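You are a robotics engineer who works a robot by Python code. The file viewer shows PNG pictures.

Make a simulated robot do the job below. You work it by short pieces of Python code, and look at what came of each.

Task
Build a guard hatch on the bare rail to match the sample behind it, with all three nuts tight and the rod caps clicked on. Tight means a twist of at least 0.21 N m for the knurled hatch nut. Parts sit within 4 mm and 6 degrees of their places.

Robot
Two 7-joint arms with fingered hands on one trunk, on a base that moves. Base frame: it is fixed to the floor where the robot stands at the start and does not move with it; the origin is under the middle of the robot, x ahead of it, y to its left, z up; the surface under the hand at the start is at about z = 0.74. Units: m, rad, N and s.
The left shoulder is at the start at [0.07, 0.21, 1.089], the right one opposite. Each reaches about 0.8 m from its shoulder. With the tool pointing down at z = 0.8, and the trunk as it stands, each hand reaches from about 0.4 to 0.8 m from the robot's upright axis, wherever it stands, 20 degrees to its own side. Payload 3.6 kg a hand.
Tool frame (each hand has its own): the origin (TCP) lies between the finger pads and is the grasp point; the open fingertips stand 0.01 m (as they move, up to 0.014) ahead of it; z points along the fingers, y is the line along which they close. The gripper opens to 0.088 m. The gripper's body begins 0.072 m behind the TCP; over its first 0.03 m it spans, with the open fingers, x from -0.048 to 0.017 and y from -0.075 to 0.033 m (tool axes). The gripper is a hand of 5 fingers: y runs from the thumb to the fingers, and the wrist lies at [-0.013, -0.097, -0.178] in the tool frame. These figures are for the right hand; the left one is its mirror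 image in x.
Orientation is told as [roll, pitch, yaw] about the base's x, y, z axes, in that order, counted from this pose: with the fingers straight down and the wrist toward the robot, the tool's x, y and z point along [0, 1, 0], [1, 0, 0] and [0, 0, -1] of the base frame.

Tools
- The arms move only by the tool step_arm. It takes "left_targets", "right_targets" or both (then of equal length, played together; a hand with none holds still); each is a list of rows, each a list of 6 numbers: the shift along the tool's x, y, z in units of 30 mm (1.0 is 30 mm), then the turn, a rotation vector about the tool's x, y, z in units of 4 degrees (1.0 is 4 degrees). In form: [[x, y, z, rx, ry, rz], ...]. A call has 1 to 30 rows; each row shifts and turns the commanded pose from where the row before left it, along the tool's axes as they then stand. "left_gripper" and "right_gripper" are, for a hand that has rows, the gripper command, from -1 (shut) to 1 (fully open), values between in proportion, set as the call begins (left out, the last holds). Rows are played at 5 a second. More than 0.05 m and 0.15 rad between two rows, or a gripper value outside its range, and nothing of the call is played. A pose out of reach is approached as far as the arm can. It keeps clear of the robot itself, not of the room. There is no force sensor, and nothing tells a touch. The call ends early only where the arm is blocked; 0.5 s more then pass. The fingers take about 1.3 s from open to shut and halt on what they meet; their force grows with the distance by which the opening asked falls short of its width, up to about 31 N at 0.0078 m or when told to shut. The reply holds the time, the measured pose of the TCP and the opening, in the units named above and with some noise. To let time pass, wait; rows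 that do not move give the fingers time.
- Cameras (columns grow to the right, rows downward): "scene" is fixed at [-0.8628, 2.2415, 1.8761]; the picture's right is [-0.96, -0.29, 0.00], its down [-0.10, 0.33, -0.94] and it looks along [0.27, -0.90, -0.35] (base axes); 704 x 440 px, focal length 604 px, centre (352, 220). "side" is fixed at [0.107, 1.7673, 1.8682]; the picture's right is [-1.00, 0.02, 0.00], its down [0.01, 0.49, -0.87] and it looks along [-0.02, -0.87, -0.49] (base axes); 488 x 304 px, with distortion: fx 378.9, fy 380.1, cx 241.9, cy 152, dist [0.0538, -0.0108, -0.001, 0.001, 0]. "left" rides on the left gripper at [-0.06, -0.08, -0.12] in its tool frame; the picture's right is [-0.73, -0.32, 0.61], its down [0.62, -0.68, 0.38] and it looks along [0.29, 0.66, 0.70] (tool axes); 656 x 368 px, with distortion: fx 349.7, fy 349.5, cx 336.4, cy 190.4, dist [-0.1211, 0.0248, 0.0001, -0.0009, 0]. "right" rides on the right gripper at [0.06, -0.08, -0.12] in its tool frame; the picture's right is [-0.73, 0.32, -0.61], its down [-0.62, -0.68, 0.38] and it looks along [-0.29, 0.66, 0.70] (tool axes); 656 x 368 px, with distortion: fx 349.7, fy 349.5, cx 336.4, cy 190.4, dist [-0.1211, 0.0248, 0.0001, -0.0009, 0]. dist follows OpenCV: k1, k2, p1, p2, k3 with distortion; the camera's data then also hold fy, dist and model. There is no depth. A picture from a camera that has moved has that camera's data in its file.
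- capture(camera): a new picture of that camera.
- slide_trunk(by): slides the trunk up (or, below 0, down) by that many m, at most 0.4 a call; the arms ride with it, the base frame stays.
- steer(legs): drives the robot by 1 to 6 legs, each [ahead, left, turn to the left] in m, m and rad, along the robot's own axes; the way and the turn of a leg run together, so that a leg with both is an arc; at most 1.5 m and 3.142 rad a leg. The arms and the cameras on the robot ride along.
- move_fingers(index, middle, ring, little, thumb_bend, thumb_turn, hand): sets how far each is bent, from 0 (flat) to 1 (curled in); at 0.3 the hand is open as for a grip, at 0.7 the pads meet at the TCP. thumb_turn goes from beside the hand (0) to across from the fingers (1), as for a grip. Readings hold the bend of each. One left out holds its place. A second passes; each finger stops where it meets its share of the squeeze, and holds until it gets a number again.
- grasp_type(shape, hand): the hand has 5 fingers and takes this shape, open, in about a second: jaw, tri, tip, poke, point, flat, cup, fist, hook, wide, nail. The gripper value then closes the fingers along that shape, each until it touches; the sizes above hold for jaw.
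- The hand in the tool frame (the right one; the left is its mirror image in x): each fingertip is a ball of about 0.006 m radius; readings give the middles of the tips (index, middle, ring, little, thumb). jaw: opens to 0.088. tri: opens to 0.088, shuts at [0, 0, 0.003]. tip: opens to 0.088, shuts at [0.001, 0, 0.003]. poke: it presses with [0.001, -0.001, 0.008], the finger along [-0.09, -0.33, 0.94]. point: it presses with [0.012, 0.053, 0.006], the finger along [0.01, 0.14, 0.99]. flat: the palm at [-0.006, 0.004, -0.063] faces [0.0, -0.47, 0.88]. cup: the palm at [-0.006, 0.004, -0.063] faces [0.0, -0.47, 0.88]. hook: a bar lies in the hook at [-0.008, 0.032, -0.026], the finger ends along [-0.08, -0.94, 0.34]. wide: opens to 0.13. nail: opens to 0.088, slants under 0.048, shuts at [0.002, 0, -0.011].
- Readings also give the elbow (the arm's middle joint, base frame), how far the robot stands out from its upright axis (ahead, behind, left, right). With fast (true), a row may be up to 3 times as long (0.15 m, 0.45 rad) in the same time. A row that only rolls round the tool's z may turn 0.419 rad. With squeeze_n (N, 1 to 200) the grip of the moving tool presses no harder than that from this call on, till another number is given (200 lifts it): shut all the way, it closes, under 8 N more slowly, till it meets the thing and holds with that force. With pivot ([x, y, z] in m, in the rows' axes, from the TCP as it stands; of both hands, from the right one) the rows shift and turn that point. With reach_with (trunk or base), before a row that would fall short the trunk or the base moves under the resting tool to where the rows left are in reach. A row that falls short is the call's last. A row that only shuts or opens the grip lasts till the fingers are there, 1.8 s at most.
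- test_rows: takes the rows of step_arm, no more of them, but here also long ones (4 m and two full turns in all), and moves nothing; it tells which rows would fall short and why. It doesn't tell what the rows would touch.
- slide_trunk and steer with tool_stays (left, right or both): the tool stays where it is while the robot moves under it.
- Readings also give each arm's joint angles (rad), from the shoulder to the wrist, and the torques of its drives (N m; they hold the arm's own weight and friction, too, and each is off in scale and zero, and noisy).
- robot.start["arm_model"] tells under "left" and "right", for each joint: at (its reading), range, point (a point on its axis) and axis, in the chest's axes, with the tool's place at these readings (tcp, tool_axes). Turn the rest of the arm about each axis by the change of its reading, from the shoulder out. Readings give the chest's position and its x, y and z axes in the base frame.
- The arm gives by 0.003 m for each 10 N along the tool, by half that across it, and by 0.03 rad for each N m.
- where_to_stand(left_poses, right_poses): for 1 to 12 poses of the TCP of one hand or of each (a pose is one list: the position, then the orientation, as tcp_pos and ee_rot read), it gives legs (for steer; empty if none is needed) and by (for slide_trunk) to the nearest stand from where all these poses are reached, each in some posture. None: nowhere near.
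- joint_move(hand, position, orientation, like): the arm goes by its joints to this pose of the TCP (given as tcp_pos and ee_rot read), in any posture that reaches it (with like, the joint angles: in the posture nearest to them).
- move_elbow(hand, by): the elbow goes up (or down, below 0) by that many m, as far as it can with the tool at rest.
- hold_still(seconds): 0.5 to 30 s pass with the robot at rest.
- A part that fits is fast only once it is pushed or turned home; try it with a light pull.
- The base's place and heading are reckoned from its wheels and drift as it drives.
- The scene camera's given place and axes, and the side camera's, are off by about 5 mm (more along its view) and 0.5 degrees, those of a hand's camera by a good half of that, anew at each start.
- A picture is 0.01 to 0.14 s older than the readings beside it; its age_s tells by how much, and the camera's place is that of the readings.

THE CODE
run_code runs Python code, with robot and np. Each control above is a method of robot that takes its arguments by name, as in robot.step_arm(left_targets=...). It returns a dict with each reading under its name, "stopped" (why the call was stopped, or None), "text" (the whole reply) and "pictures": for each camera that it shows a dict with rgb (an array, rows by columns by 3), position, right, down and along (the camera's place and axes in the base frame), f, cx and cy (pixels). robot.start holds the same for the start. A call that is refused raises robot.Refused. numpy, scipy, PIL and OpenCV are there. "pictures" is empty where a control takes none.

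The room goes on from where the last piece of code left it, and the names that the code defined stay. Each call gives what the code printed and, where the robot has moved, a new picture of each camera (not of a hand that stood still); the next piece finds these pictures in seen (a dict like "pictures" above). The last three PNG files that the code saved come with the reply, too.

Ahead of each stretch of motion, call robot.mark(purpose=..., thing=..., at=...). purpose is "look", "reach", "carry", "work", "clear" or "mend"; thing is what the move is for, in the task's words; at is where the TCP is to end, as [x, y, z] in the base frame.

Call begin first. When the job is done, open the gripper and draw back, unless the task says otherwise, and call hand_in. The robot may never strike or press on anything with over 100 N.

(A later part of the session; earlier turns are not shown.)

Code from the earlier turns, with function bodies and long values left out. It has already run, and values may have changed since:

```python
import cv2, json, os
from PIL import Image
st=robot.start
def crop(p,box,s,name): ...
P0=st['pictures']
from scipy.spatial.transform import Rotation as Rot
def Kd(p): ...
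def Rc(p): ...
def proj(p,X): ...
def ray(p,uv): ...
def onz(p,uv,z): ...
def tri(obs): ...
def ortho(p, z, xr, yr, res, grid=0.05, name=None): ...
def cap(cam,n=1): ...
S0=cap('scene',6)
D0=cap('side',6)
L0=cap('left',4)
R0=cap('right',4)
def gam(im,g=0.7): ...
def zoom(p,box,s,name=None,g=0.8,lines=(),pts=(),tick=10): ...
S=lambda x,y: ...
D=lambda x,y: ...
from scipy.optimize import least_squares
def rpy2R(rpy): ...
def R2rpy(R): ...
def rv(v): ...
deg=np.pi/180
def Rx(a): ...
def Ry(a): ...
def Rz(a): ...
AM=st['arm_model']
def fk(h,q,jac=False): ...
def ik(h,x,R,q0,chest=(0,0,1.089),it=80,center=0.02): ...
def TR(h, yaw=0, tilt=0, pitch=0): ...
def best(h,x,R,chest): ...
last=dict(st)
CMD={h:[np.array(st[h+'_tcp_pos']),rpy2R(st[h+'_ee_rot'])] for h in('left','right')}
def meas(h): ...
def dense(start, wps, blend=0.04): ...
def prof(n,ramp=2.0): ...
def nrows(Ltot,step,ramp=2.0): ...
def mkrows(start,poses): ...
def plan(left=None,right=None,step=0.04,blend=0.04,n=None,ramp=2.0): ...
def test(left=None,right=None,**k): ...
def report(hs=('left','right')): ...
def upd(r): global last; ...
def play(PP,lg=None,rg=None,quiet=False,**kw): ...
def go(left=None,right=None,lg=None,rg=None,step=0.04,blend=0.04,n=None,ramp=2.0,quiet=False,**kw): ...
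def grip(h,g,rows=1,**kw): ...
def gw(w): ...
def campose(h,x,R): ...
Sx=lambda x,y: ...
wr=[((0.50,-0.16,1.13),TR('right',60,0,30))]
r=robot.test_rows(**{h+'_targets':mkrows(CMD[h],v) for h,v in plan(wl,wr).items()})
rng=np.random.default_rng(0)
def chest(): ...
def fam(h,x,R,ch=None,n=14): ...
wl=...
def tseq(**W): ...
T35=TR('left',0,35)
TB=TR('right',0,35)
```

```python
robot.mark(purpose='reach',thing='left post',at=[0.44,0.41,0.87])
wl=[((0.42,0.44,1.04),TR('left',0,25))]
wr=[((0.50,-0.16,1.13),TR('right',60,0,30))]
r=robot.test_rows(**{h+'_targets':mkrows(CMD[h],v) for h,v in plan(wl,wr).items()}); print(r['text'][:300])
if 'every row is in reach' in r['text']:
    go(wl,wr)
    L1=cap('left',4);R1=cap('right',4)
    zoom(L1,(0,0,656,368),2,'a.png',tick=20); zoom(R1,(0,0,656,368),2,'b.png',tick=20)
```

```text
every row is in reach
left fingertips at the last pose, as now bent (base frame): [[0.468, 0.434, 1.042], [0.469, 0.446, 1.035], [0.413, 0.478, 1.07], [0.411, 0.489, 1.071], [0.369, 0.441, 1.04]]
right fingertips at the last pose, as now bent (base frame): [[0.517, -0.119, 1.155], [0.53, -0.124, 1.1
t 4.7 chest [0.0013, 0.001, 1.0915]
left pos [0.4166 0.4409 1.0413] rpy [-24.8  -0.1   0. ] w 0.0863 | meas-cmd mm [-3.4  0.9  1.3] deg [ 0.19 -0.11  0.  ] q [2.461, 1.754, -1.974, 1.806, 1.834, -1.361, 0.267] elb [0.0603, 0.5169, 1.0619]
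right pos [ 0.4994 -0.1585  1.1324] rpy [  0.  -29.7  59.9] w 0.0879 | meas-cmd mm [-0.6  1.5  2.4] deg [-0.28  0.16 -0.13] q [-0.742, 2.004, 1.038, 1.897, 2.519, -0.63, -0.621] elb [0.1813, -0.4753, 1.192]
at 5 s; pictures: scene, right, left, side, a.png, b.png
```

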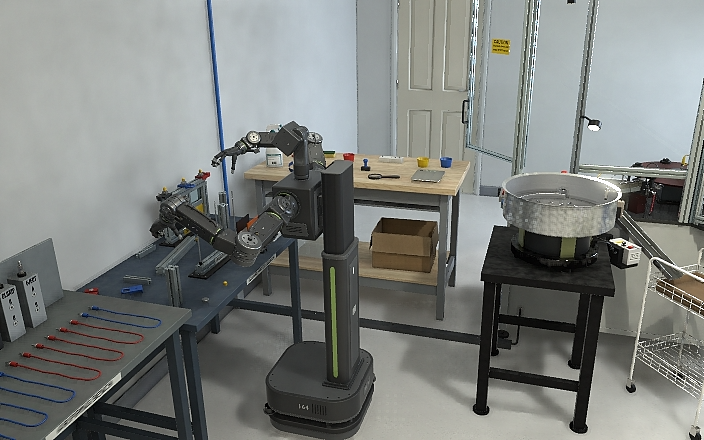

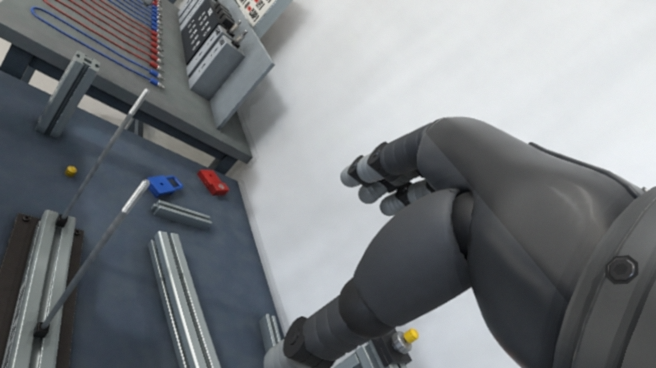

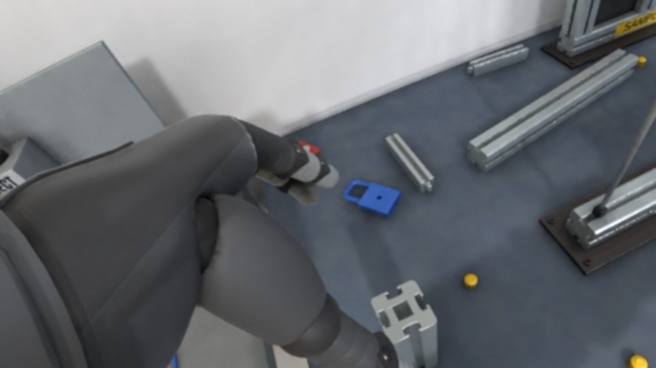

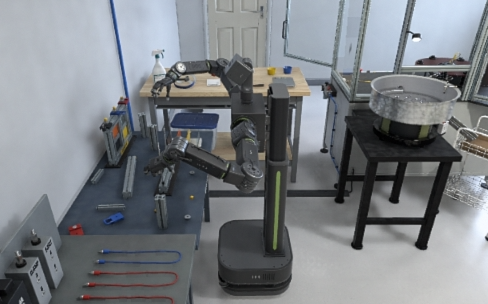

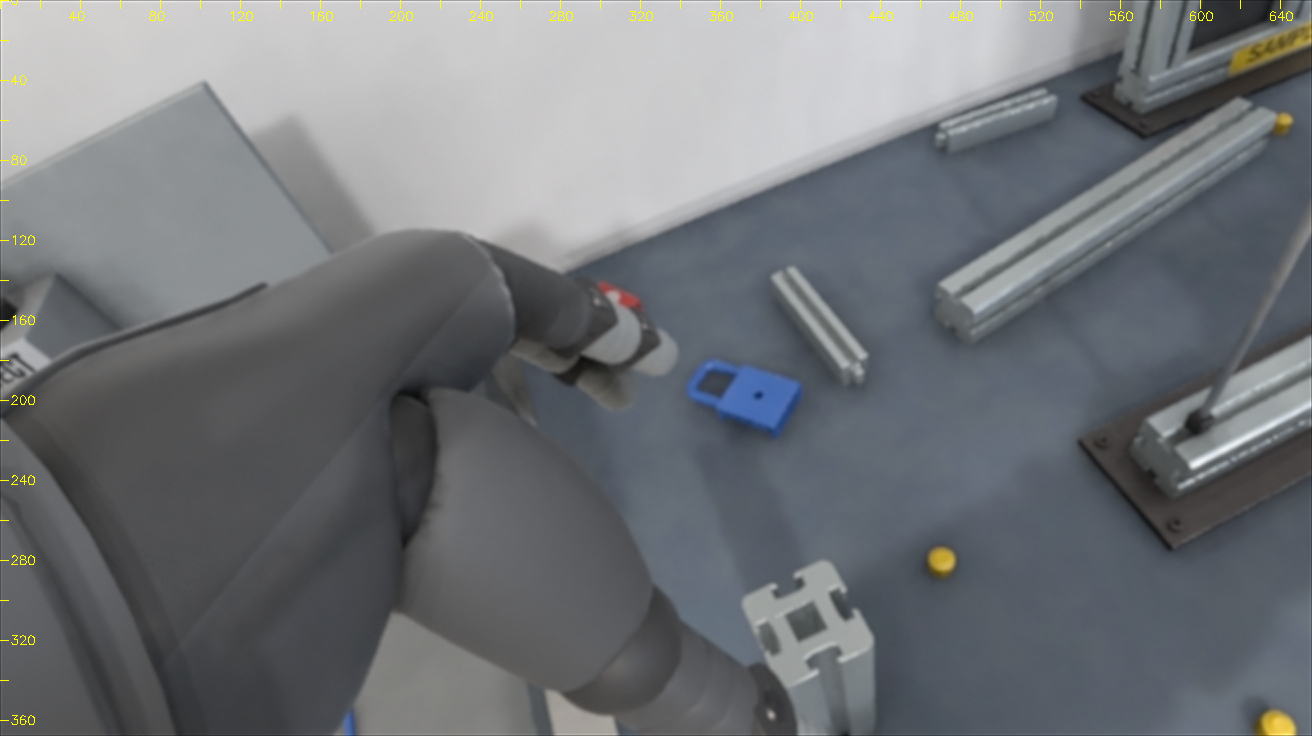

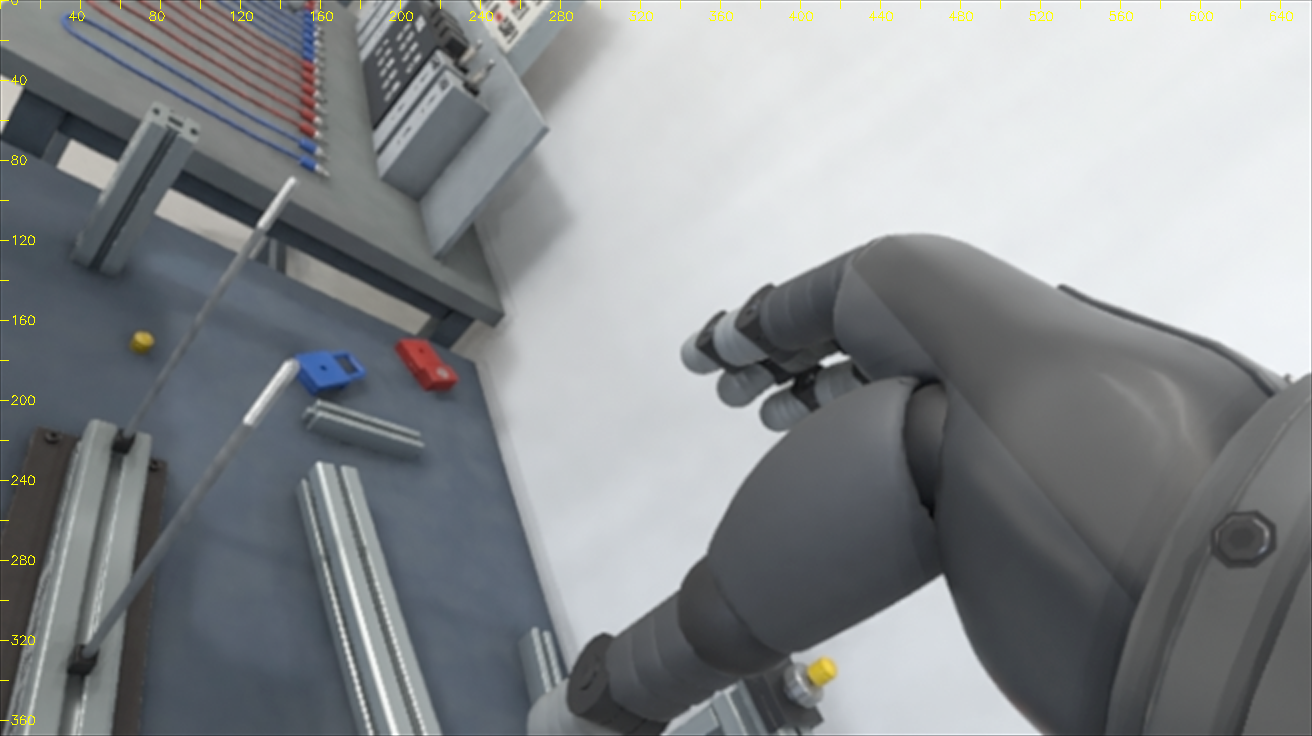

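```python
print(L1['position'],R1['position'], meas('left')[0]+meas('left')[1]@[-.06,-.08,-.12])
for i in range(4):
    r=upd(robot.hold_still(seconds=0.5)); print(r['left_tcp_pos'],r['left_ee_rot'],r['right_tcp_pos'],r['right_ee_rot'],r['robot x, y, heading'],r['chest position'],r['left_joint angles'],robot.capture(camera='left')['pictures']['left']['position'])
zoom(L1,(340,160,656,368),4,'a.png'); zoom(R1,(0,40,240,250),5,'b.png'); zoom(L1,(360,10,656,200),4,'c.png')
```

```text
[0.3365 0.4383 1.1751] [ 0.3836 -0.2406  1.1967] [0.3363 0.4368 1.1752]
[0.4167, 0.441, 1.0413] [-0.433, -0.002, 0.0] [0.4994, -0.1586, 1.1326] [-0.004, -0.522, 1.047] [0.0026, -0.0028, 0.002] [0.0013, 0.001, 1.0915] [2.461, 1.754, -1.974, 1.806, 1.834, -1.361, 0.267] [0.3366 0.4384 1.1751]
[0.4166, 0.441, 1.0413] [-0.433, -0.002, 0.0] [0.4994, -0.1586, 1.1325] [-0.004, -0.522, 1.047] [0.0026, -0.0028, 0.002] [0.0013, 0.001, 1.0915] [2.461, 1.754, -1.974, 1.806, 1.834, -1.361, 0.267] [0.3365 0.4384 1.1751]
[0.4166, 0.441, 1.0413] [-0.433, -0.002, 0.0] [0.4994, -0.1586, 1.1325] [-0.001, -0.518, 1.046] [0.0026, -0.0028, 0.002] [0.0013, 0.001, 1.0915] [2.461, 1.754, -1.974, 1.806, 1.834, -1.361, 0.267] [0.3365 0.4384 1.1751]
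[0.4166, 0.441, 1.0413] [-0.433, -0.002, 0.0] [0.4994, -0.1586, 1.1325] [-0.002, -0.52, 1.047] [0.0026, -0.0028, 0.002] [0.0013, 0.001, 1.0915] [2.461, 1.754, -1.974, 1.806, 1.834, -1.361, 0.267] [0.3365 0.4384 1.1751]
at 7 s; pictures: scene, side, a.png, b.png, c.png
```

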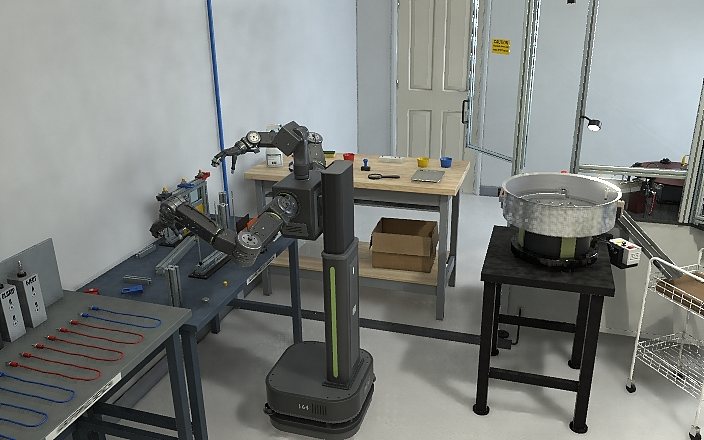

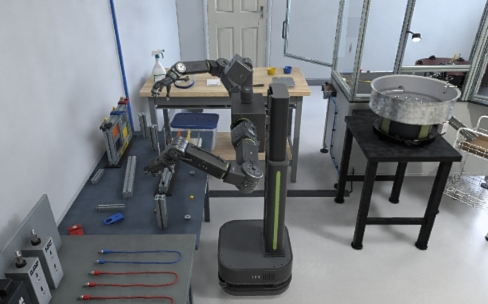

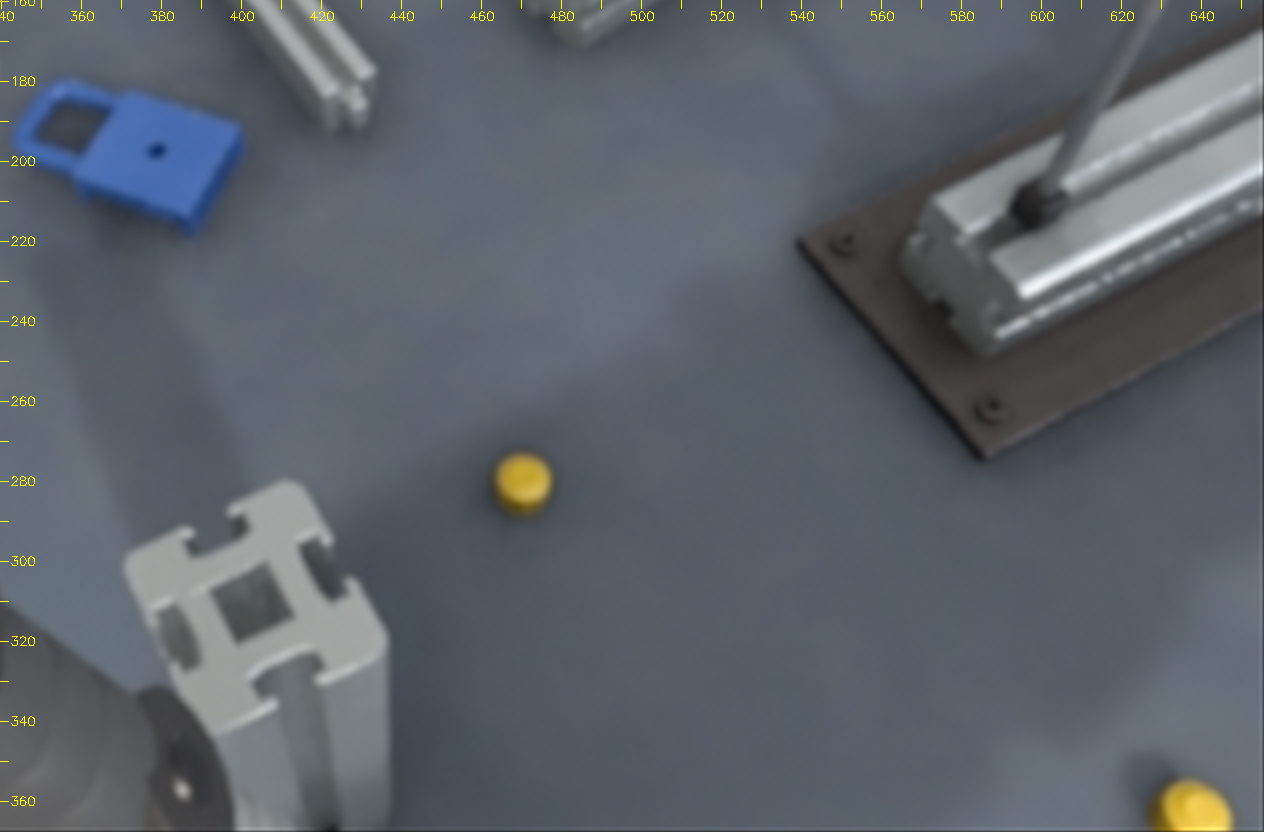

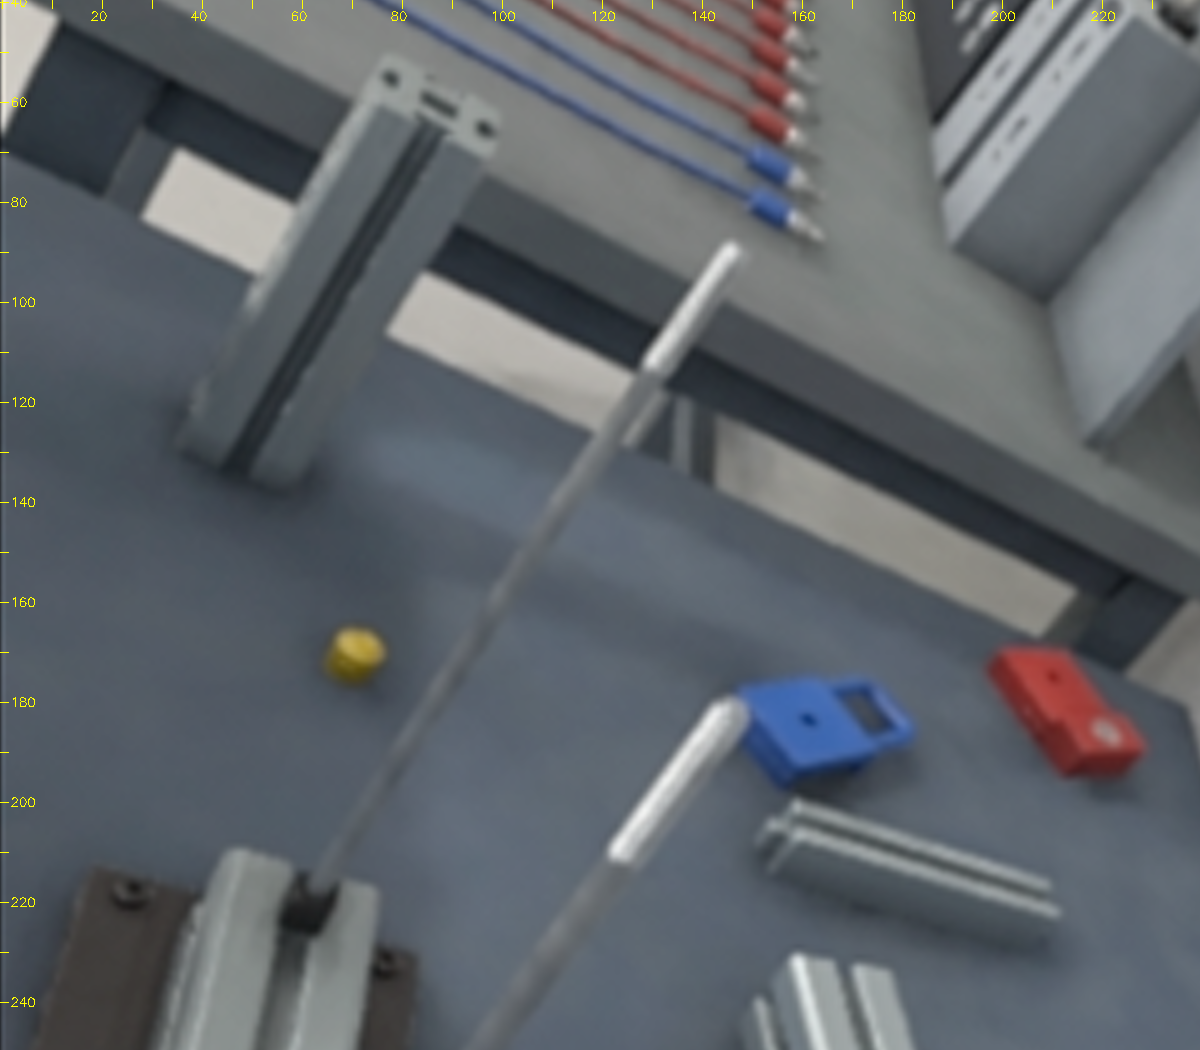

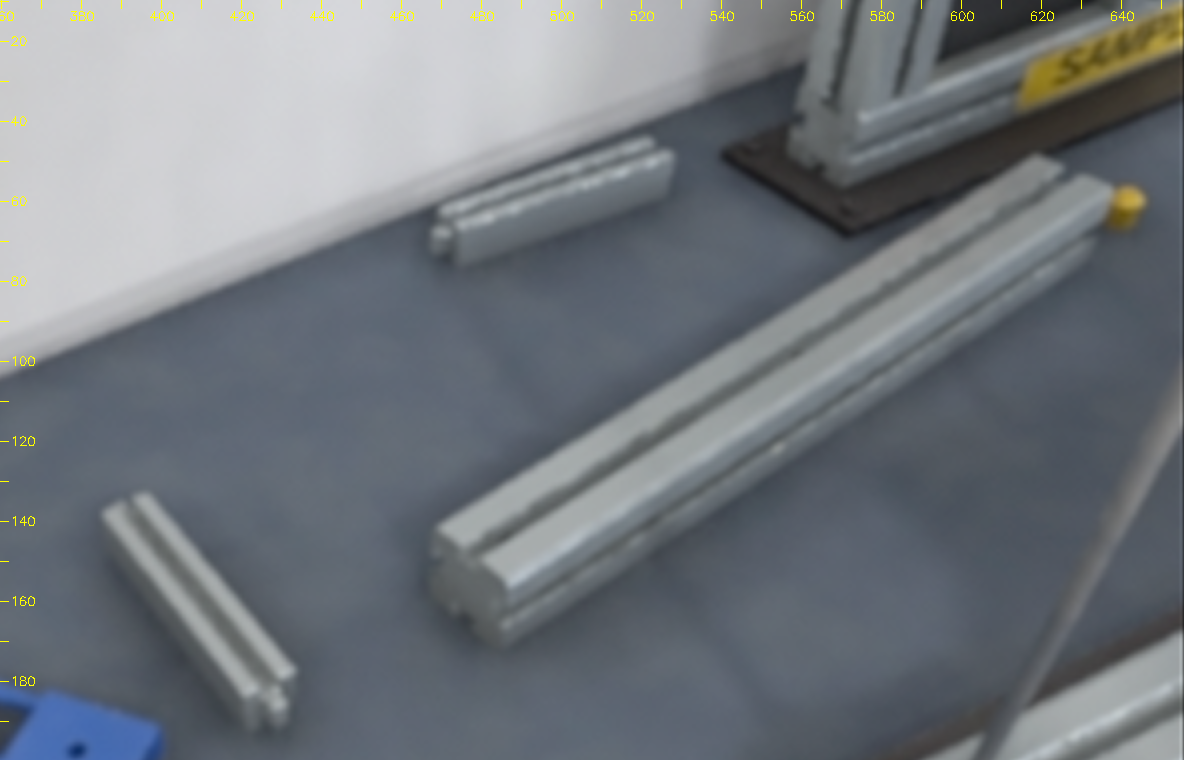

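```python
for h in('left','right'):
    x,R=meas(h); C=np.array(last['chest axes']).T
    xf,Rf,_=fk(h,last[h+'_joint angles']); print(h,(chest()+C@xf-x)*1000,Rot.from_matrix(C@Rf@R.T).as_rotvec()/deg)
    p={'left':L1,'right':R1}[h]; print(R.T@(p['position']-x),Rc(p)@R)
    xs,Rs_=np.array(st[h+'_tcp_pos']),rpy2R(st[h+'_ee_rot']); print(Rs_.T@(P0[h]['position']-xs))
def samp(img,uv):
    uv=np.asarray(uv,np.float32); sh=uv.shape[:-1]; uv=uv.reshape(-1,1,2)
    out=np.concatenate([cv2.remap(img,uv[i:i+30000,:,0],uv[i:i+30000,:,1],cv2.INTER_CUBIC,borderMode=cv2.BORDER_REPLICATE) for i in range(0,len(uv),30000)])
    return out.reshape(*sh,-1)
def blob(p,uv,r,kind):
    im=p['rgb'].astype(np.float32); uv=np.array(uv,float)
    if kind=='yellow': f=(np.minimum(im[...,0],im[...,1])-im[...,2])/(im.sum(2)+30)
    elif kind=='dark': f=-im.max(2)
    elif kind=='bright': f=im.mean(2)
    g=np.arange(-r,r+.01,0.25); gx,gy=np.meshgrid(g,g); m=gx**2+gy**2<=r*r
    for k in range(4):
        v=samp(f,np.stack([gx+uv[0],gy+uv[1]],-1))[...,0]
        bg=np.median(v[m&(gx**2+gy**2>(r-1)**2)]); pk=np.percentile(v[m],97)
        w=np.clip(((v-bg)/(pk-bg)-0.3)/0.4,0,1)*m
        uv=uv+[(w*gx).sum()/w.sum(),(w*gy).sum()/w.sum()]
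    return np.round(uv,2)
for n,p,uv,r,k in [('cap2 L1',L1,(470,281),11,'yellow'),('cap2 R1',R1,(70.5,170.5),9,'yellow'),('cap3 L0',L0,(604,96),9,'yellow'),('cap3 R0',R0,(180,175),9,'yellow'),('cap3 L1',L1,(641,61),8,'yellow'),
 ('blue L1',L1,(378.3,197.3),5,'dark'),('blue R1',R1,(161,183.3),4,'dark'),('blue L0',L0,(355,306),4,'dark'),('red R1',R1,(210,175),3.5,'dark'),('A R1',R1,(87,60.5),4,'dark'),('A L1',L1,(402.3,310.3),13,'dark'),('B R0',R0,(233.8,226),6,'dark'),('C R0',R0,(344,245),4.5,'dark'),
 ('scap1 R0',R0,(241,19),10,'yellow'),('scap1 R1',R1,(411,335),11,'yellow'),('scap2 R0',R0,(322,96),10,'yellow')]:
    print(n,blob(p,uv,r,k))
ortho(L1,0.89,(0.40,0.48),(0.37,0.45),0.0001,0.01,'a.png')
zoom(L0,(300,220,420,340),8,'b.png'); zoom(R1,(0,200,200,368),6,'c.png')
```

```text
left [-1.6033  0.9487  1.8962] [-0.0221 -0.1523 -0.    ]
[-0.0587 -0.0798 -0.1205] [[-0.7254 -0.3237  0.6074]
 [ 0.6249 -0.6796  0.3842]
 [ 0.2884  0.6583  0.6953]]
[-0.0584 -0.081  -0.12  ]
right [-2.5209  0.1664  1.8156] [-0.0403 -0.0371 -0.0822]
[ 0.059  -0.08   -0.1199] [[-0.7264  0.3227 -0.6068]
 [-0.6229 -0.6824  0.3827]
 [-0.2906  0.6559  0.6967]]
[ 0.0603 -0.0795 -0.1221]
cap2 L1 [470.31 280.5 ]
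cap2 R1 [ 70.47 170.73]
cap3 L0 [603.29  96.18]
cap3 R0 [179.83 174.9 ]
cap3 L1 [640.96  61.48]
blue L1 [378.87 197.24]
blue R1 [161.23 183.56]
blue L0 [356.81 306.71]
red R1 [211.86 173.63]
A R1 [87.1  60.81]
A L1 [402.55 310.64]
B R0 [234.   225.89]
C R0 [344.43 245.31]
scap1 R0 [240.66  19.51]
scap1 R1 [410.31 335.47]
scap2 R0 [322.25  96.68]
at 7 s; pictures: a.png, b.png, c.png
```

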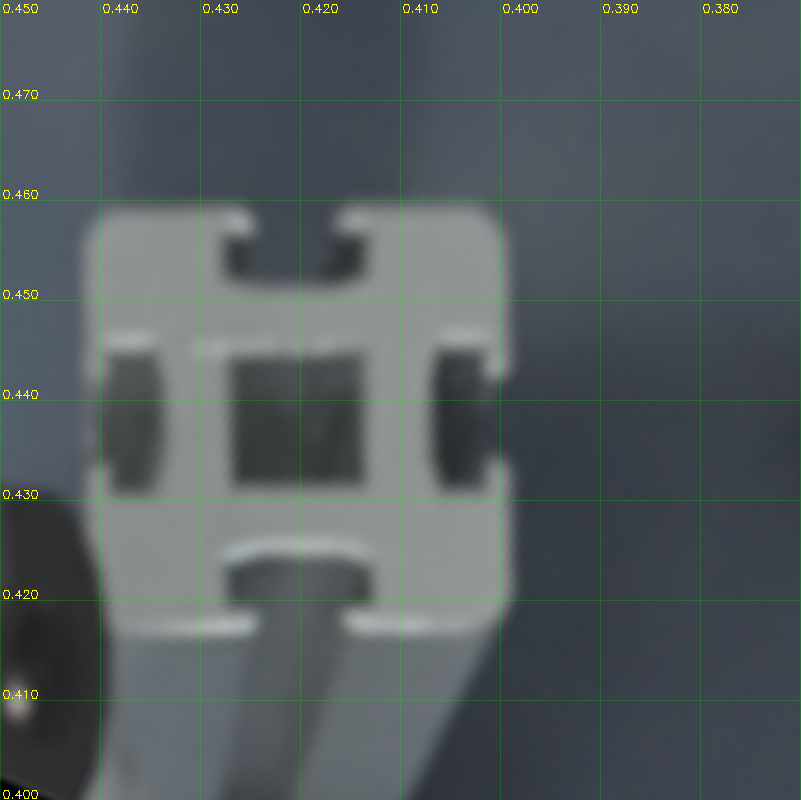

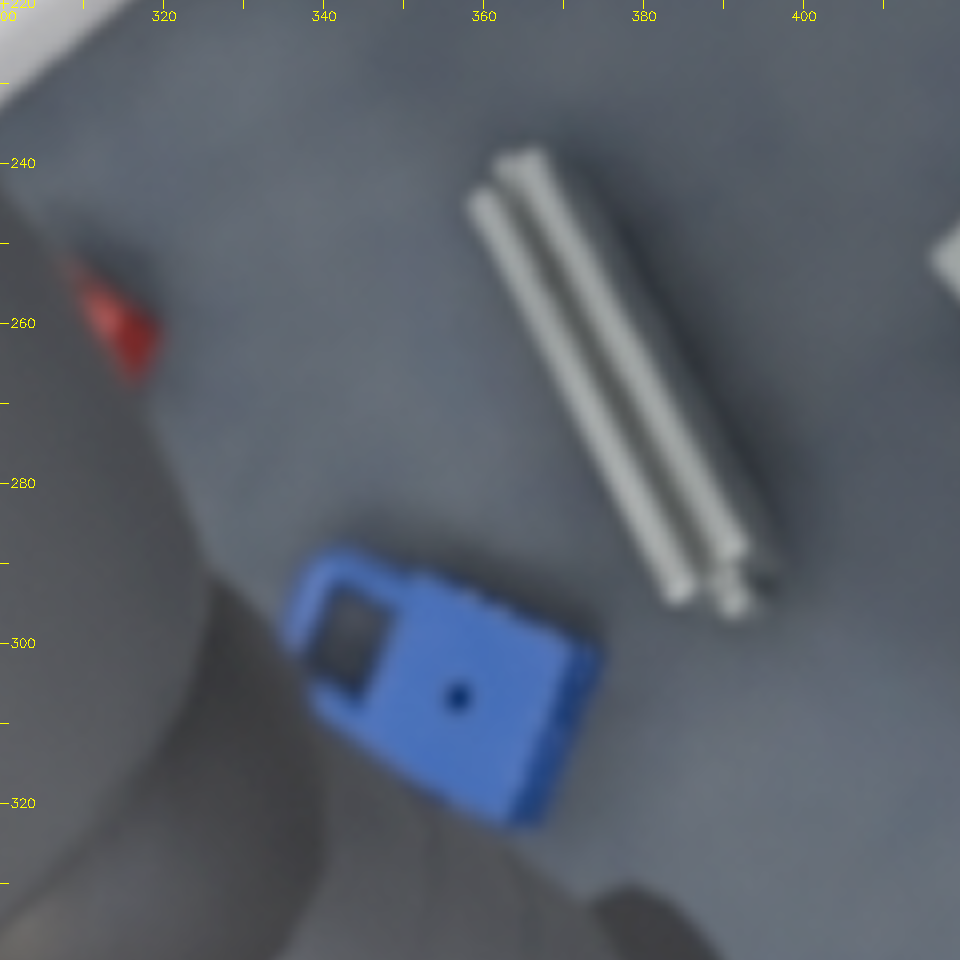

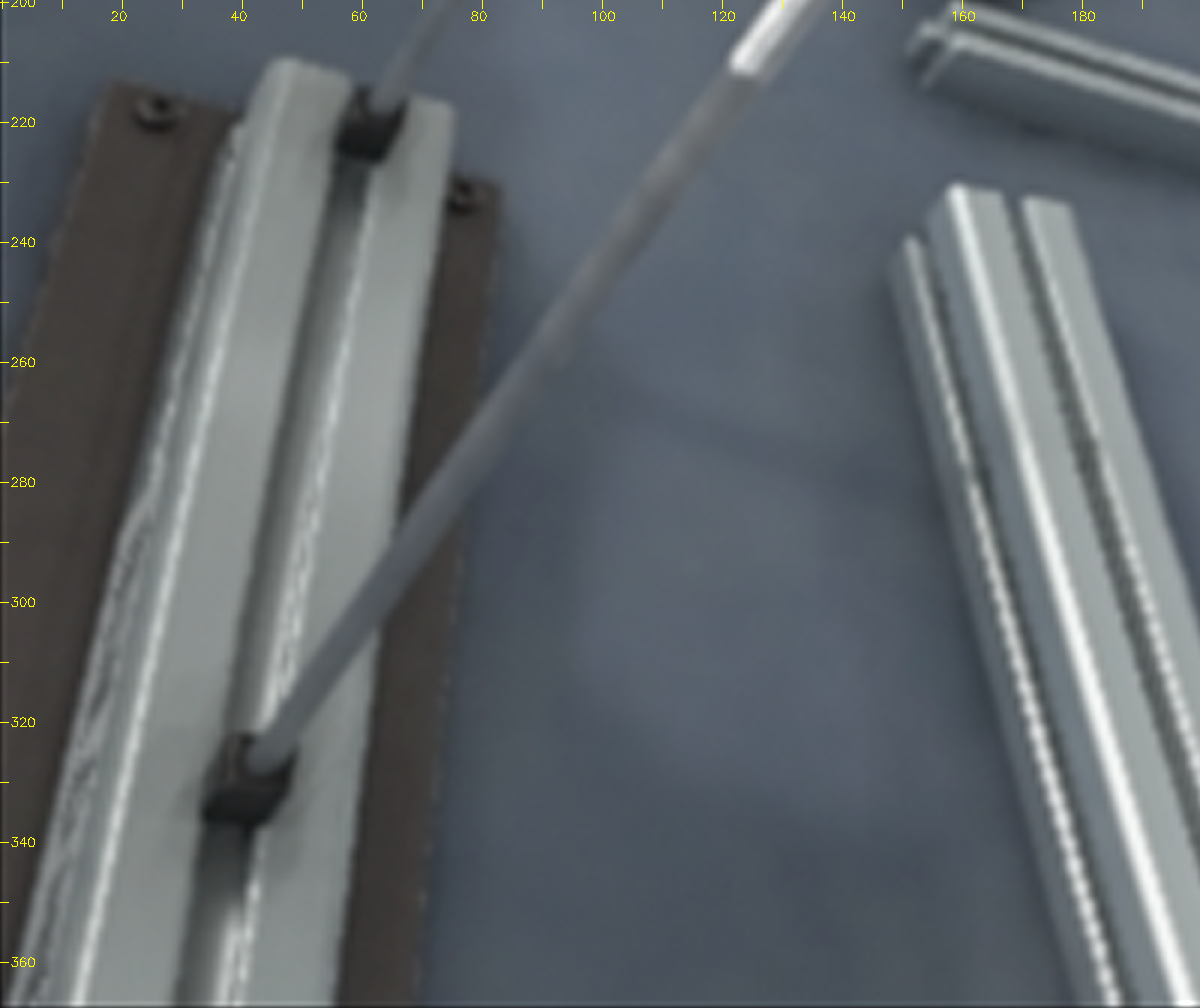

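```python
V={'L0':(L0,'left'),'L1':(L1,'left'),'R0':(R0,'right'),'R1':(R1,'right'),'S0':(S0,'scene'),'D0':(D0,'side')}
def adj(p,m):
    # m: 6 numbers, shift (m) and turn (rad) in the camera's own axes
    R=Rc(p); q=dict(p); q['position']=np.array(p['position'])+R.T@m[:3]
    R2=rv(m[3:]).T@R; q['right'],q['down'],q['along']=R2; return q
OBS=[('cap2','L1',470.31,280.5),('cap2','R1',70.47,170.73),('cap3','L0',603.29,96.18),('cap3','R0',179.83,174.9),('cap3','L1',641.3,61.5),('cap3','S0',*S(371,632)),
('blue','L1',378.8,197.3),('blue','R1',161.2,183.5),('blue','L0',356.8,306.7),('A','R1',87.1,60.8),('A','L1',402.5,310.6),('A','S0',*Sx(708,188)),('B','R0',234,225.9),('B','S0',*S(582,358)),('B','D0',*D(400,255)),
('C','R0',344.4,245.3),('C','S0',*S(578,262)),('C','D0',*D(258,110)),('scap1','R0',240.66,19.5),('scap1','R1',410.3,335.5),('scap1','S0',*S(118,232)),
('sLF','L1',587.5,261.5),('sLF','R1',26.5,217.5),('sLB','L1',551,220.5),('sLB','R1',77,232),('sRF','R0',73.7,300.8),('sRB','R0',107,263),
('tipL','L0',447.5,317),('tipL','R1',145.8,89.5),('tipM','L0',621.7,201),('tipM','R1',145.5,182),('tipR','R0',85.7,200),('tipL','S0',*S(362,428)),('tipL','D0',*D(459,450)),('tipM','S0',*S(516,332)),('tipM','D0',*D(531,280)),
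('thL','L0',462,322.5),('thL','R1',130.5,111.5),('thM','L0',621.3,218),('thM','R1',124.5,208.5),('thR','R0',82.7,214.5),
('spL','L0',508.3,335.3),('spL','L1',600.5,207.5),('spL','R1',62.5,217),('spM','L0',617.8,268.5),('spM','R1',43.5,326),('spR','R0',74.6,261.5),('spL','S0',*S(404,818)),('spM','S0',*S(553,706)),('spL','D0',*D(516,926)),('spM','D0',*D(577,730))]
def railpt(P,n):
    x,y,yaw,sp,ztip,zth,zsp,sx,sy,zs=P['rail']; R=Rz(yaw/deg)
    if n[0]=='s' and n[1] in 'LR' and len(n)==3: l=[sx*(1 if n[2]=='B' else -1),sy*(1 if n[1]=='L' else -1),zs]
    else: l=[0,sp*{'L':1,'M':0,'R':-1}[n[-1]],{'tip':ztip,'th':zth,'sp':zsp}[n[:-1]]]
    return R@l+[x,y,0]
RAILN={a+b for a in('tip','th','sp') for b in 'LMR'}|{'sLF','sLB','sRF','sRB'}
PAR={'rail':np.array([0.474,-0.008,0,0.16,1.017,0.99,0.795,0.035,0.19,0.748])}
def ba(sv=0.0005,sr=0.0012,show=True,extra=None):
    for n,v,a,b in OBS:
        if n not in RAILN and n not in PAR:
            o=[(V[v2][0],(a2,b2)) for n2,v2,a2,b2 in OBS if n2==n]
            PAR[n]=tri(o)[0]
    for v,(p,c) in V.items():
        PAR.setdefault('m'+c,np.zeros(6))
        if c in('left','right'): PAR.setdefault('v'+v,np.zeros(6))
    keys=list(PAR); sz=np.cumsum([0]+[len(PAR[k]) for k in keys])
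    byv={v:[o for o in OBS if o[1]==v] for v in V}
    def un(x): return {k:x[sz[i]:sz[i+1]] for i,k in enumerate(keys)}
    def res(x,det=False):
        P=un(x); r=[]; D_={}
        for v,(p,c) in V.items():
            if not byv[v]: continue
            q=adj(p,P['m'+c]+P.get('v'+v,0))
            X=[railpt(P,o[0]) if o[0] in RAILN else P[o[0]] for o in byv[v]]
            e=proj(q,X)-[o[2:] for o in byv[v]]; D_[v]=[(o[0],*np.round(ee,1).tolist()) for o,ee in zip(byv[v],e)]
            r.append(e.ravel()/0.5)
        if det: return D_
        for k in keys:
            if k in('mleft','mright'): r.append(P[k]/np.r_[[0.003]*3,[0.005]*3])
            elif k in('mscene','mside'): r.append(P[k]/np.r_[0.005,0.005,0.01,[0.009]*3])
            elif k[0]=='v' and k[1:] in V: r.append(P[k]/np.r_[[sv]*3,[sr]*3])
        if extra: r.append(extra(P))
        return np.concatenate(r)
    s=least_squares(res,np.concatenate([PAR[k] for k in keys]),loss='soft_l1',f_scale=2,x_scale=0.001)
    PAR.update(un(s.x)); sd=un(np.sqrt(np.diag(np.linalg.pinv(s.jac.T@s.jac))))
    if show:
        print('cost',s.cost)
        for k in keys: print(k,PAR[k],'+-',np.round(sd[k]*1000,1))
        for v,d in res(s.x,True).items(): print(v,d)
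ba()
```

```text
cost 26.65915489264819
rail [ 0.4767 -0.0072 -0.0113  0.1607  1.0237  0.9892  0.8009  0.0339  0.1903  0.751 ] +- [1.1 1.4 2.6 0.7 1.8 1.8 1.9 0.3 0.8 1.9]
cap2 [0.4895 0.3192 0.7478] +- [1.5 2.  2. ]
cap3 [ 0.7056 -0.1908  0.7484] +- [2.  1.7 2.8]
blue [0.6597 0.3693 0.7563] +- [2.  2.3 2.1]
A [0.4375 0.4214 0.9003] +- [1.5 2.  1.9]
B [ 0.6078 -0.3034  0.8997] +- [2.1 1.8 3.3]
C [ 0.7057 -0.4801  0.8983] +- [3.2 3.3 4.1]
scap1 [ 0.8082 -0.1223  1.0206] +- [2.9 1.7 2.3]
mleft [-0.0022 -0.001   0.0049  0.0004  0.0012 -0.0085] +- [1.9 1.8 1.8 2.4 2.  2.5]
vL0 [-0.0001 -0.0002  0.0002  0.0007  0.0001 -0.0004] +- [0.5 0.5 0.5 1.1 1.1 1.1]
vL1 [ 0.0001  0.0002 -0.0001 -0.0007 -0.      0.    ] +- [0.5 0.5 0.5 1.1 1.1 1.1]
mright [-0.      0.001  -0.0033  0.0017  0.0036 -0.002 ] +- [2.  1.2 1.4 2.4 1.9 1.8]
vR0 [-0.0001  0.0001  0.      0.0002  0.0002 -0.0002] +- [0.5 0.5 0.5 1.1 1.1 1.1]
vR1 [ 0.0001 -0.0001 -0.0001 -0.0001 -0.      0.0001] +- [0.5 0.5 0.5 1.1 1.1 1.1]
mscene [-0.002   0.0001 -0.0009  0.0001 -0.0034  0.0066] +- [4.7 4.5 8.5 2.1 1.8 5.2]
mside [ 0.0001  0.0006  0.0017  0.0041 -0.0001 -0.0019] +- [4.6 4.6 9.1 2.8 2.5 6.5]
L0 [('cap3', 0.4, -0.0), ('blue', 0.4, 0.1), ('tipL', 0.3, 0.5), ('tipM', 0.1, 0.9), ('thL', -0.6, -0.8), ('thM', -0.2, -0.8), ('spL', -0.2, 0.5), ('spM', 0.0, -0.9)]
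L1 [('cap2', 0.1, 0.1), ('cap3', -0.4, -0.1), ('blue', -0.1, 0.0), ('A', -0.0, -0.2), ('sLF', 0.1, 0.0), ('sLB', 0.2, -0.1), ('spL', 0.2, 0.5)]
R0 [('cap3', -0.1, -0.1), ('B', -0.1, 0.1), ('C', 0.1, -0.2), ('scap1', 0.0, 0.2), ('sRF', 0.2, 0.1), ('sRB', 0.1, -0.1), ('tipR', -0.4, 0.5), ('thR', 0.1, -0.3), ('spR', 0.1, -0.2)]
R1 [('cap2', 0.2, 0.0), ('blue', 0.3, -0.1), ('A', -0.3, -0.1), ('scap1', -0.0, -0.1), ('sLF', -0.3, 0.3), ('sLB', -0.4, -0.5), ('tipL', 0.6, -0.2), ('tipM', -0.2, -1.1), ('thL', 0.2, 0.6), ('thM', 0.1, 0.6), ('spL', 0.3, 0.3), ('spM', -0.3, 0.0)]
S0 [('cap3', 0.4, -0.1), ('A', -0.0, 0.3), ('B', 0.1, 0.0), ('C', 0.2, 0.3), ('scap1', -0.2, -0.1), ('tipL', -0.1, -0.0), ('tipM', 0.1, 0.3), ('spL', -0.3, -0.3), ('spM', -0.3, -0.2)]
D0 [('B', -1.1, -0.4), ('C', 0.5, 0.1), ('tipL', 0.1, 0.4), ('tipM', -0.1, 0.1), ('spL', 0.0, -0.1), ('spM', 0.2, -0.2)]
at 7 s; pictures: none, as the robot has not moved
```

```python
def cal(p,c): return adj(p,PAR['m'+c])
def snap(c,name,n=4):
    p=cap(c,n); V[name]=(p,c); STATE[name]=(dict(last),{h:[CMD[h][0].copy(),CMD[h][1].copy()] for h in CMD}); return cal(p,c)
STATE={}
gA=np.array([0.4375,0.4214,0.877])-T35@[0,0,0.006]
pre=gA-T35[:,2]*0.065
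robot.mark(purpose='reach',thing='left post',at=gA.tolist())
go([(pre,T35)],lg=gw(0.07))
L2=snap('left','L2'); print(last['left_fingertips'])
x,R=meas('left'); print(R.T@(V['L2'][0]['position']-x))
def post_lines(c,R=np.eye(3),H=0.158,a=0.02):
    # c: centre of the top face
    sq=lambda a,z:[c+R@[sx*a,sy*a,z] for sx,sy in((1,1),(1,-1),(-1,-1),(-1,1),(1,1))]
    return [sq(a,0),sq(0.007,0),sq(a,-H)]+[[c+R@[sx*a,sy*a,0],c+R@[sx*a,sy*a,-H]] for sx,sy in((1,1),(1,-1),(-1,-1),(-1,1))]
zoom(L2,(280,140,656,368),3.5,'a.png',lines=post_lines(PAR['A']),pts=[x+R@t for t in np.array(last['left_fingertips'])[[0,1,4]]])
```

```text
t 8.3 chest [0.0014, 0.0011, 1.0915]
left pos [0.4386 0.4655 0.9363] rpy [-34.9   0.1  -0.2] w 0.0721 | meas-cmd mm [1.1 3.4 1.1] deg [ 0.11  0.06 -0.23] q [2.318, 1.768, -2.218, 1.618, 2.079, -1.068, -0.044] elb [0.0529, 0.5151, 1.0514]
[[-0.0077, 0.0413, 0.0044], [0.0069, 0.0398, 0.0031], [0.021, -0.0059, -0.0465], [0.0308, -0.0068, -0.0517], [0.0, -0.0418, 0.0021]]
[-0.0608 -0.081  -0.1196]
at 8 s; pictures: scene, left, side, a.png
```

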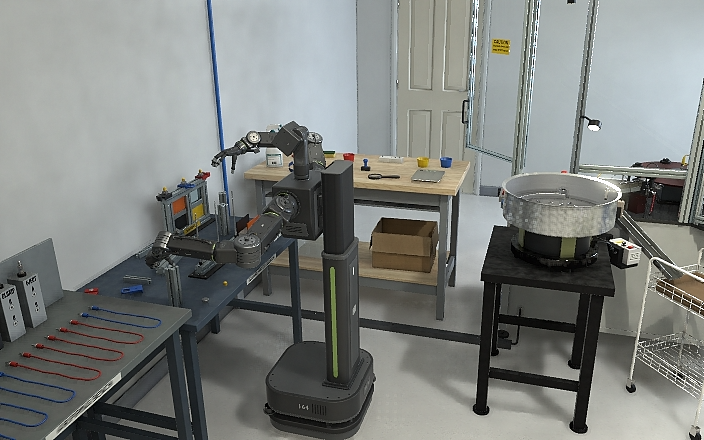

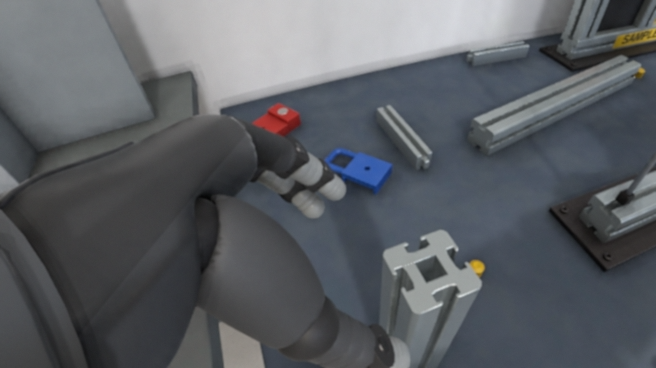

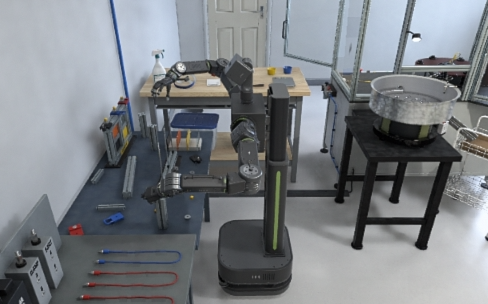

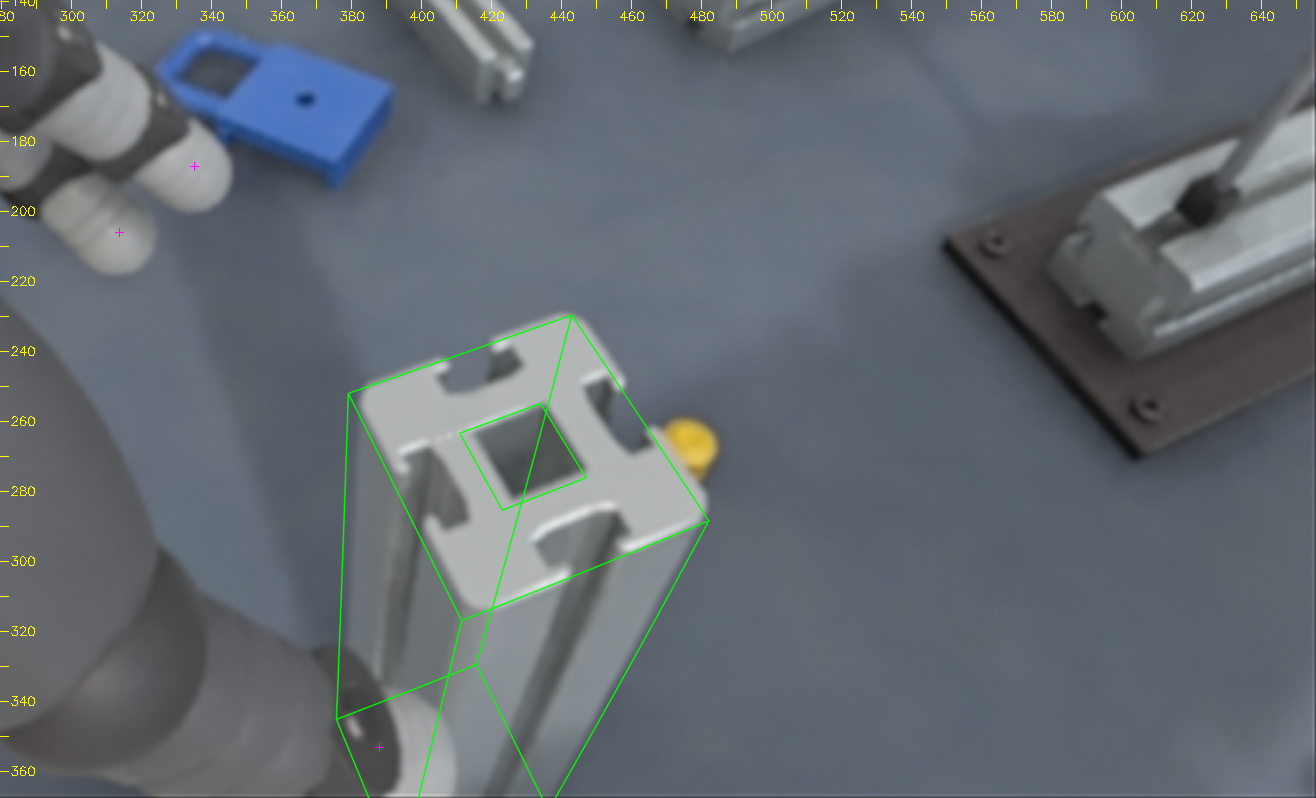

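```python
def edges(p,segs,rng_=3.0,spacing=2.0,mask=None,thr=2.5):
    # segs: list of (A,B,pol); pol +1: brighter on the left of A->B in the picture, 0: either
    img=p['rgb'].astype(np.float32); out=[]
    offs=np.arange(-rng_-1,rng_+1.01,0.25)
    for si,(A,B,pol) in enumerate(segs):
        A=np.array(A,float);B=np.array(B,float)
        ab=proj(p,[A,B]); n=int(np.clip(np.linalg.norm(ab[1]-ab[0])/spacing,1,60))
        t=(np.arange(n)+0.5)/n; X=A+np.outer(t,B-A); uv=proj(p,X); tg=proj(p,X+(B-A)/np.linalg.norm(B-A)*1e-4)-uv
        ok=(uv[:,0]>3)&(uv[:,0]<img.shape[1]-4)&(uv[:,1]>3)&(uv[:,1]<img.shape[0]-4)
        if not ok.any(): continue
        t,uv,tg=t[ok],uv[ok],tg[ok]; tg/=np.linalg.norm(tg,axis=1,keepdims=True); nr=np.c_[tg[:,1],-tg[:,0]]
        pr=np.mean([samp(img,uv[:,None]+nr[:,None]*offs[None,:,None]+tg[:,None]*k) for k in(-1,0,1)],0)
        g=(pr[:,6:]-pr[:,:-6])/1.5; o=offs[3:-3]
        if isinstance(pol,(list,tuple,np.ndarray)): s=g@np.array(pol,float)
        else: s=np.sqrt((g**2).mean(2)) if pol==0 else g.mean(2)*pol
        for i in range(len(t)):
            w=s[i]*np.exp(-0.5*(o/(1.3*rng_))**2); k=np.argmax(w)
            while 0<k<len(o)-1 and max(s[i,k-1],s[i,k+1])>s[i,k]: k+=1 if s[i,k+1]>s[i,k-1] else -1
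            if k in(0,len(o)-1) or s[i,k]<thr: continue
            lo,hi=max(k-3,0),min(k+4,len(o)); c=np.polyfit(o[lo:hi]-o[k],s[i,lo:hi],2)
            d=o[k]+(np.clip(-c[1]/(2*c[0]),-.4,.4) if c[0]<0 else 0); q=uv[i]+nr[i]*d
            if mask is not None and mask[int(np.clip(q[1],0,mask.shape[0]-1)),int(np.clip(q[0],0,mask.shape[1]-1))]: continue
            out.append((si,t[i],*q,*nr[i],min(1,s[i,k]/10)))
    return np.array(out).reshape(-1,7)
def eres(p,segs,E):
    if len(E)==0: return np.zeros(0)
    A=np.array([s[0] for s in segs],float);B=np.array([s[1] for s in segs],float); i=E[:,0].astype(int)
    uv=proj(p,A[i]+(B[i]-A[i])*E[:,1:2]); return ((uv-E[:,2:4])*E[:,4:6]).sum(1)
def efit(model,x0,sig,views,rngs=(5,3,2,1.5),masks=None,verbose=True,thr=2.5):
    # model(x,k,p)->segs for view k
    x=np.array(x0,float); x0=x.copy(); sig=np.array(sig,float); masks=masks or [None]*len(views)
    for rg_ in rngs:
        Es=[edges(p,model(x,k,p),rg_,mask=masks[k],thr=thr) for k,p in enumerate(views)]
        def res(u):
            xx=x0+u*sig
            r=[]
            for k,p in enumerate(views):
                e=eres(p,model(xx,k,p),Es[k])/0.5; c=max(1.0,rg_/1.5)
                r.append(0.4*Es[k][:,6]*np.sign(e)*c*np.sqrt(np.log1p((e/c)**2)))
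            return np.concatenate(r+[u])
        s=least_squares(res,(x-x0)/sig,diff_step=None,method='lm'); x=x0+s.x*sig
    sd=np.sqrt(np.diag(np.linalg.inv(s.jac.T@s.jac)))*sig
    if verbose:
        print('fit',x,'sd*1000',np.round(sd*1000,2),[(len(E),round(float(np.median(abs(eres(p,model(x,k,p),E)))),2) if len(E) else 0) for k,(p,E) in enumerate(zip(views,Es))])
    return x,Es
def showfit(p,segs,E,box,s,name=None,extra=(),g=0.8):
    im=zoom(p,box,s,None,g=g,lines=[[a,b] for a,b,_ in segs]+list(extra))
    for e in E:
        c=(e[2:4]-[int(round(box[0])),int(round(box[1]))]+0.5)*s-0.5; cv2.circle(im,(int(round(c[0])),int(round(c[1]))),1,(255,0,0),-1)
    if name: Image.fromarray(im).save(name)
    return im
def pmask(*polys,shape=(368,656)):
    m=np.zeros(shape,np.uint8)
    for P in polys: cv2.fillPoly(m,[np.array(P,np.int32)],1)
    return m
PH=0.158
def post_segs(c,R,cam,a=0.02,h=0.0065,rc=0.0035,H=None,top=True,bottom=True,slots=True,zr=None,sl=0.0042):
    H=PH if H is None else H
    l=R.T@(cam-c); sg=[]; W=lambda v:c+R@np.array(v,float); z0,z1=zr or(-0.004,-H+0.004)
    for k in range(4):
        Q=Rz(90*k); lk=Q.T@l; w=lambda v:W(Q@np.array(v,float))
        if top and l[2]>0.02:
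            sg.append((w([h,-h+0.001,0]),w([h,h-0.001,0]),-1))
            sg.append((w([a,-0.016,0]),w([a,-0.006,0]),1)); sg.append((w([a,0.006,0]),w([a,0.016,0]),1))
        f0=lk[0]>a; f1=lk[1]>a
        if f0!=f1:
            cc=np.array([a-rc,a-rc]); d=lk[:2]-cc; dn=np.linalg.norm(d); ang=np.arctan2(d[1],d[0])+(1 if f0 else -1)*np.arccos(rc/dn)
            e=cc+rc*np.array([np.cos(ang),np.sin(ang)]); sg.append((w([*e,z0]),w([*e,z1]),0))
        if f0 and slots and lk[0]-a>0.5*abs(lk[1]):
            sg.append((w([a,sl,z0]),w([a,sl,z1]),1)); sg.append((w([a,-sl,z0]),w([a,-sl,z1]),-1))
        if f0 and bottom:
            sg.append((w([a,-0.016,-H]),w([a,-0.006,-H]),0)); sg.append((w([a,0.006,-H]),w([a,0.016,-H]),0))
    return sg
def frozen(fn):
    return fn
mk=pmask([(300,300),(380,320),(412,340),(415,367),(300,367)])
mod=lambda x,k,p:post_segs(x[:3],Rz(x[3]/deg),p['position'],a=x[4],h=x[5])
xA,Es=efit(mod,np.r_[PAR['A'],0,0.02,0.0065],[.002,.002,.002,.03,.0001,.001],[L2],masks=[mk])
showfit(L2,mod(xA,0,L2),Es[0],(350,210,510,368),7,'a.png')
for n,uv,r,k in [('blue',(367,168),5,'dark'),('A',(430.5,269.5),20,'dark'),('cap3',(640,72),8,'yellow')]: print(n,blob(L2,uv,r,k),proj(L2,PAR[n]))
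print(proj(L2,[railpt(PAR,n) for n in('sLF','sLB','spL')]))
```

```text
fit [0.4378 0.4204 0.9009 0.0098 0.02   0.0063] sd*1000 [0.4  0.36 0.89 6.38 0.09 0.15] [(247, 0.25)]
blue [366.93 168.04] [[366.0309 168.2281]]
A [431.01 268.85] [[428.6836 269.5907]]
cap3 [639.83  72.88] [[639.5387  72.4336]]
[[606.9931 256.4291]
 [563.522  209.7943]
 [626.6584 194.1646]]
at 8 s; pictures: a.png
```

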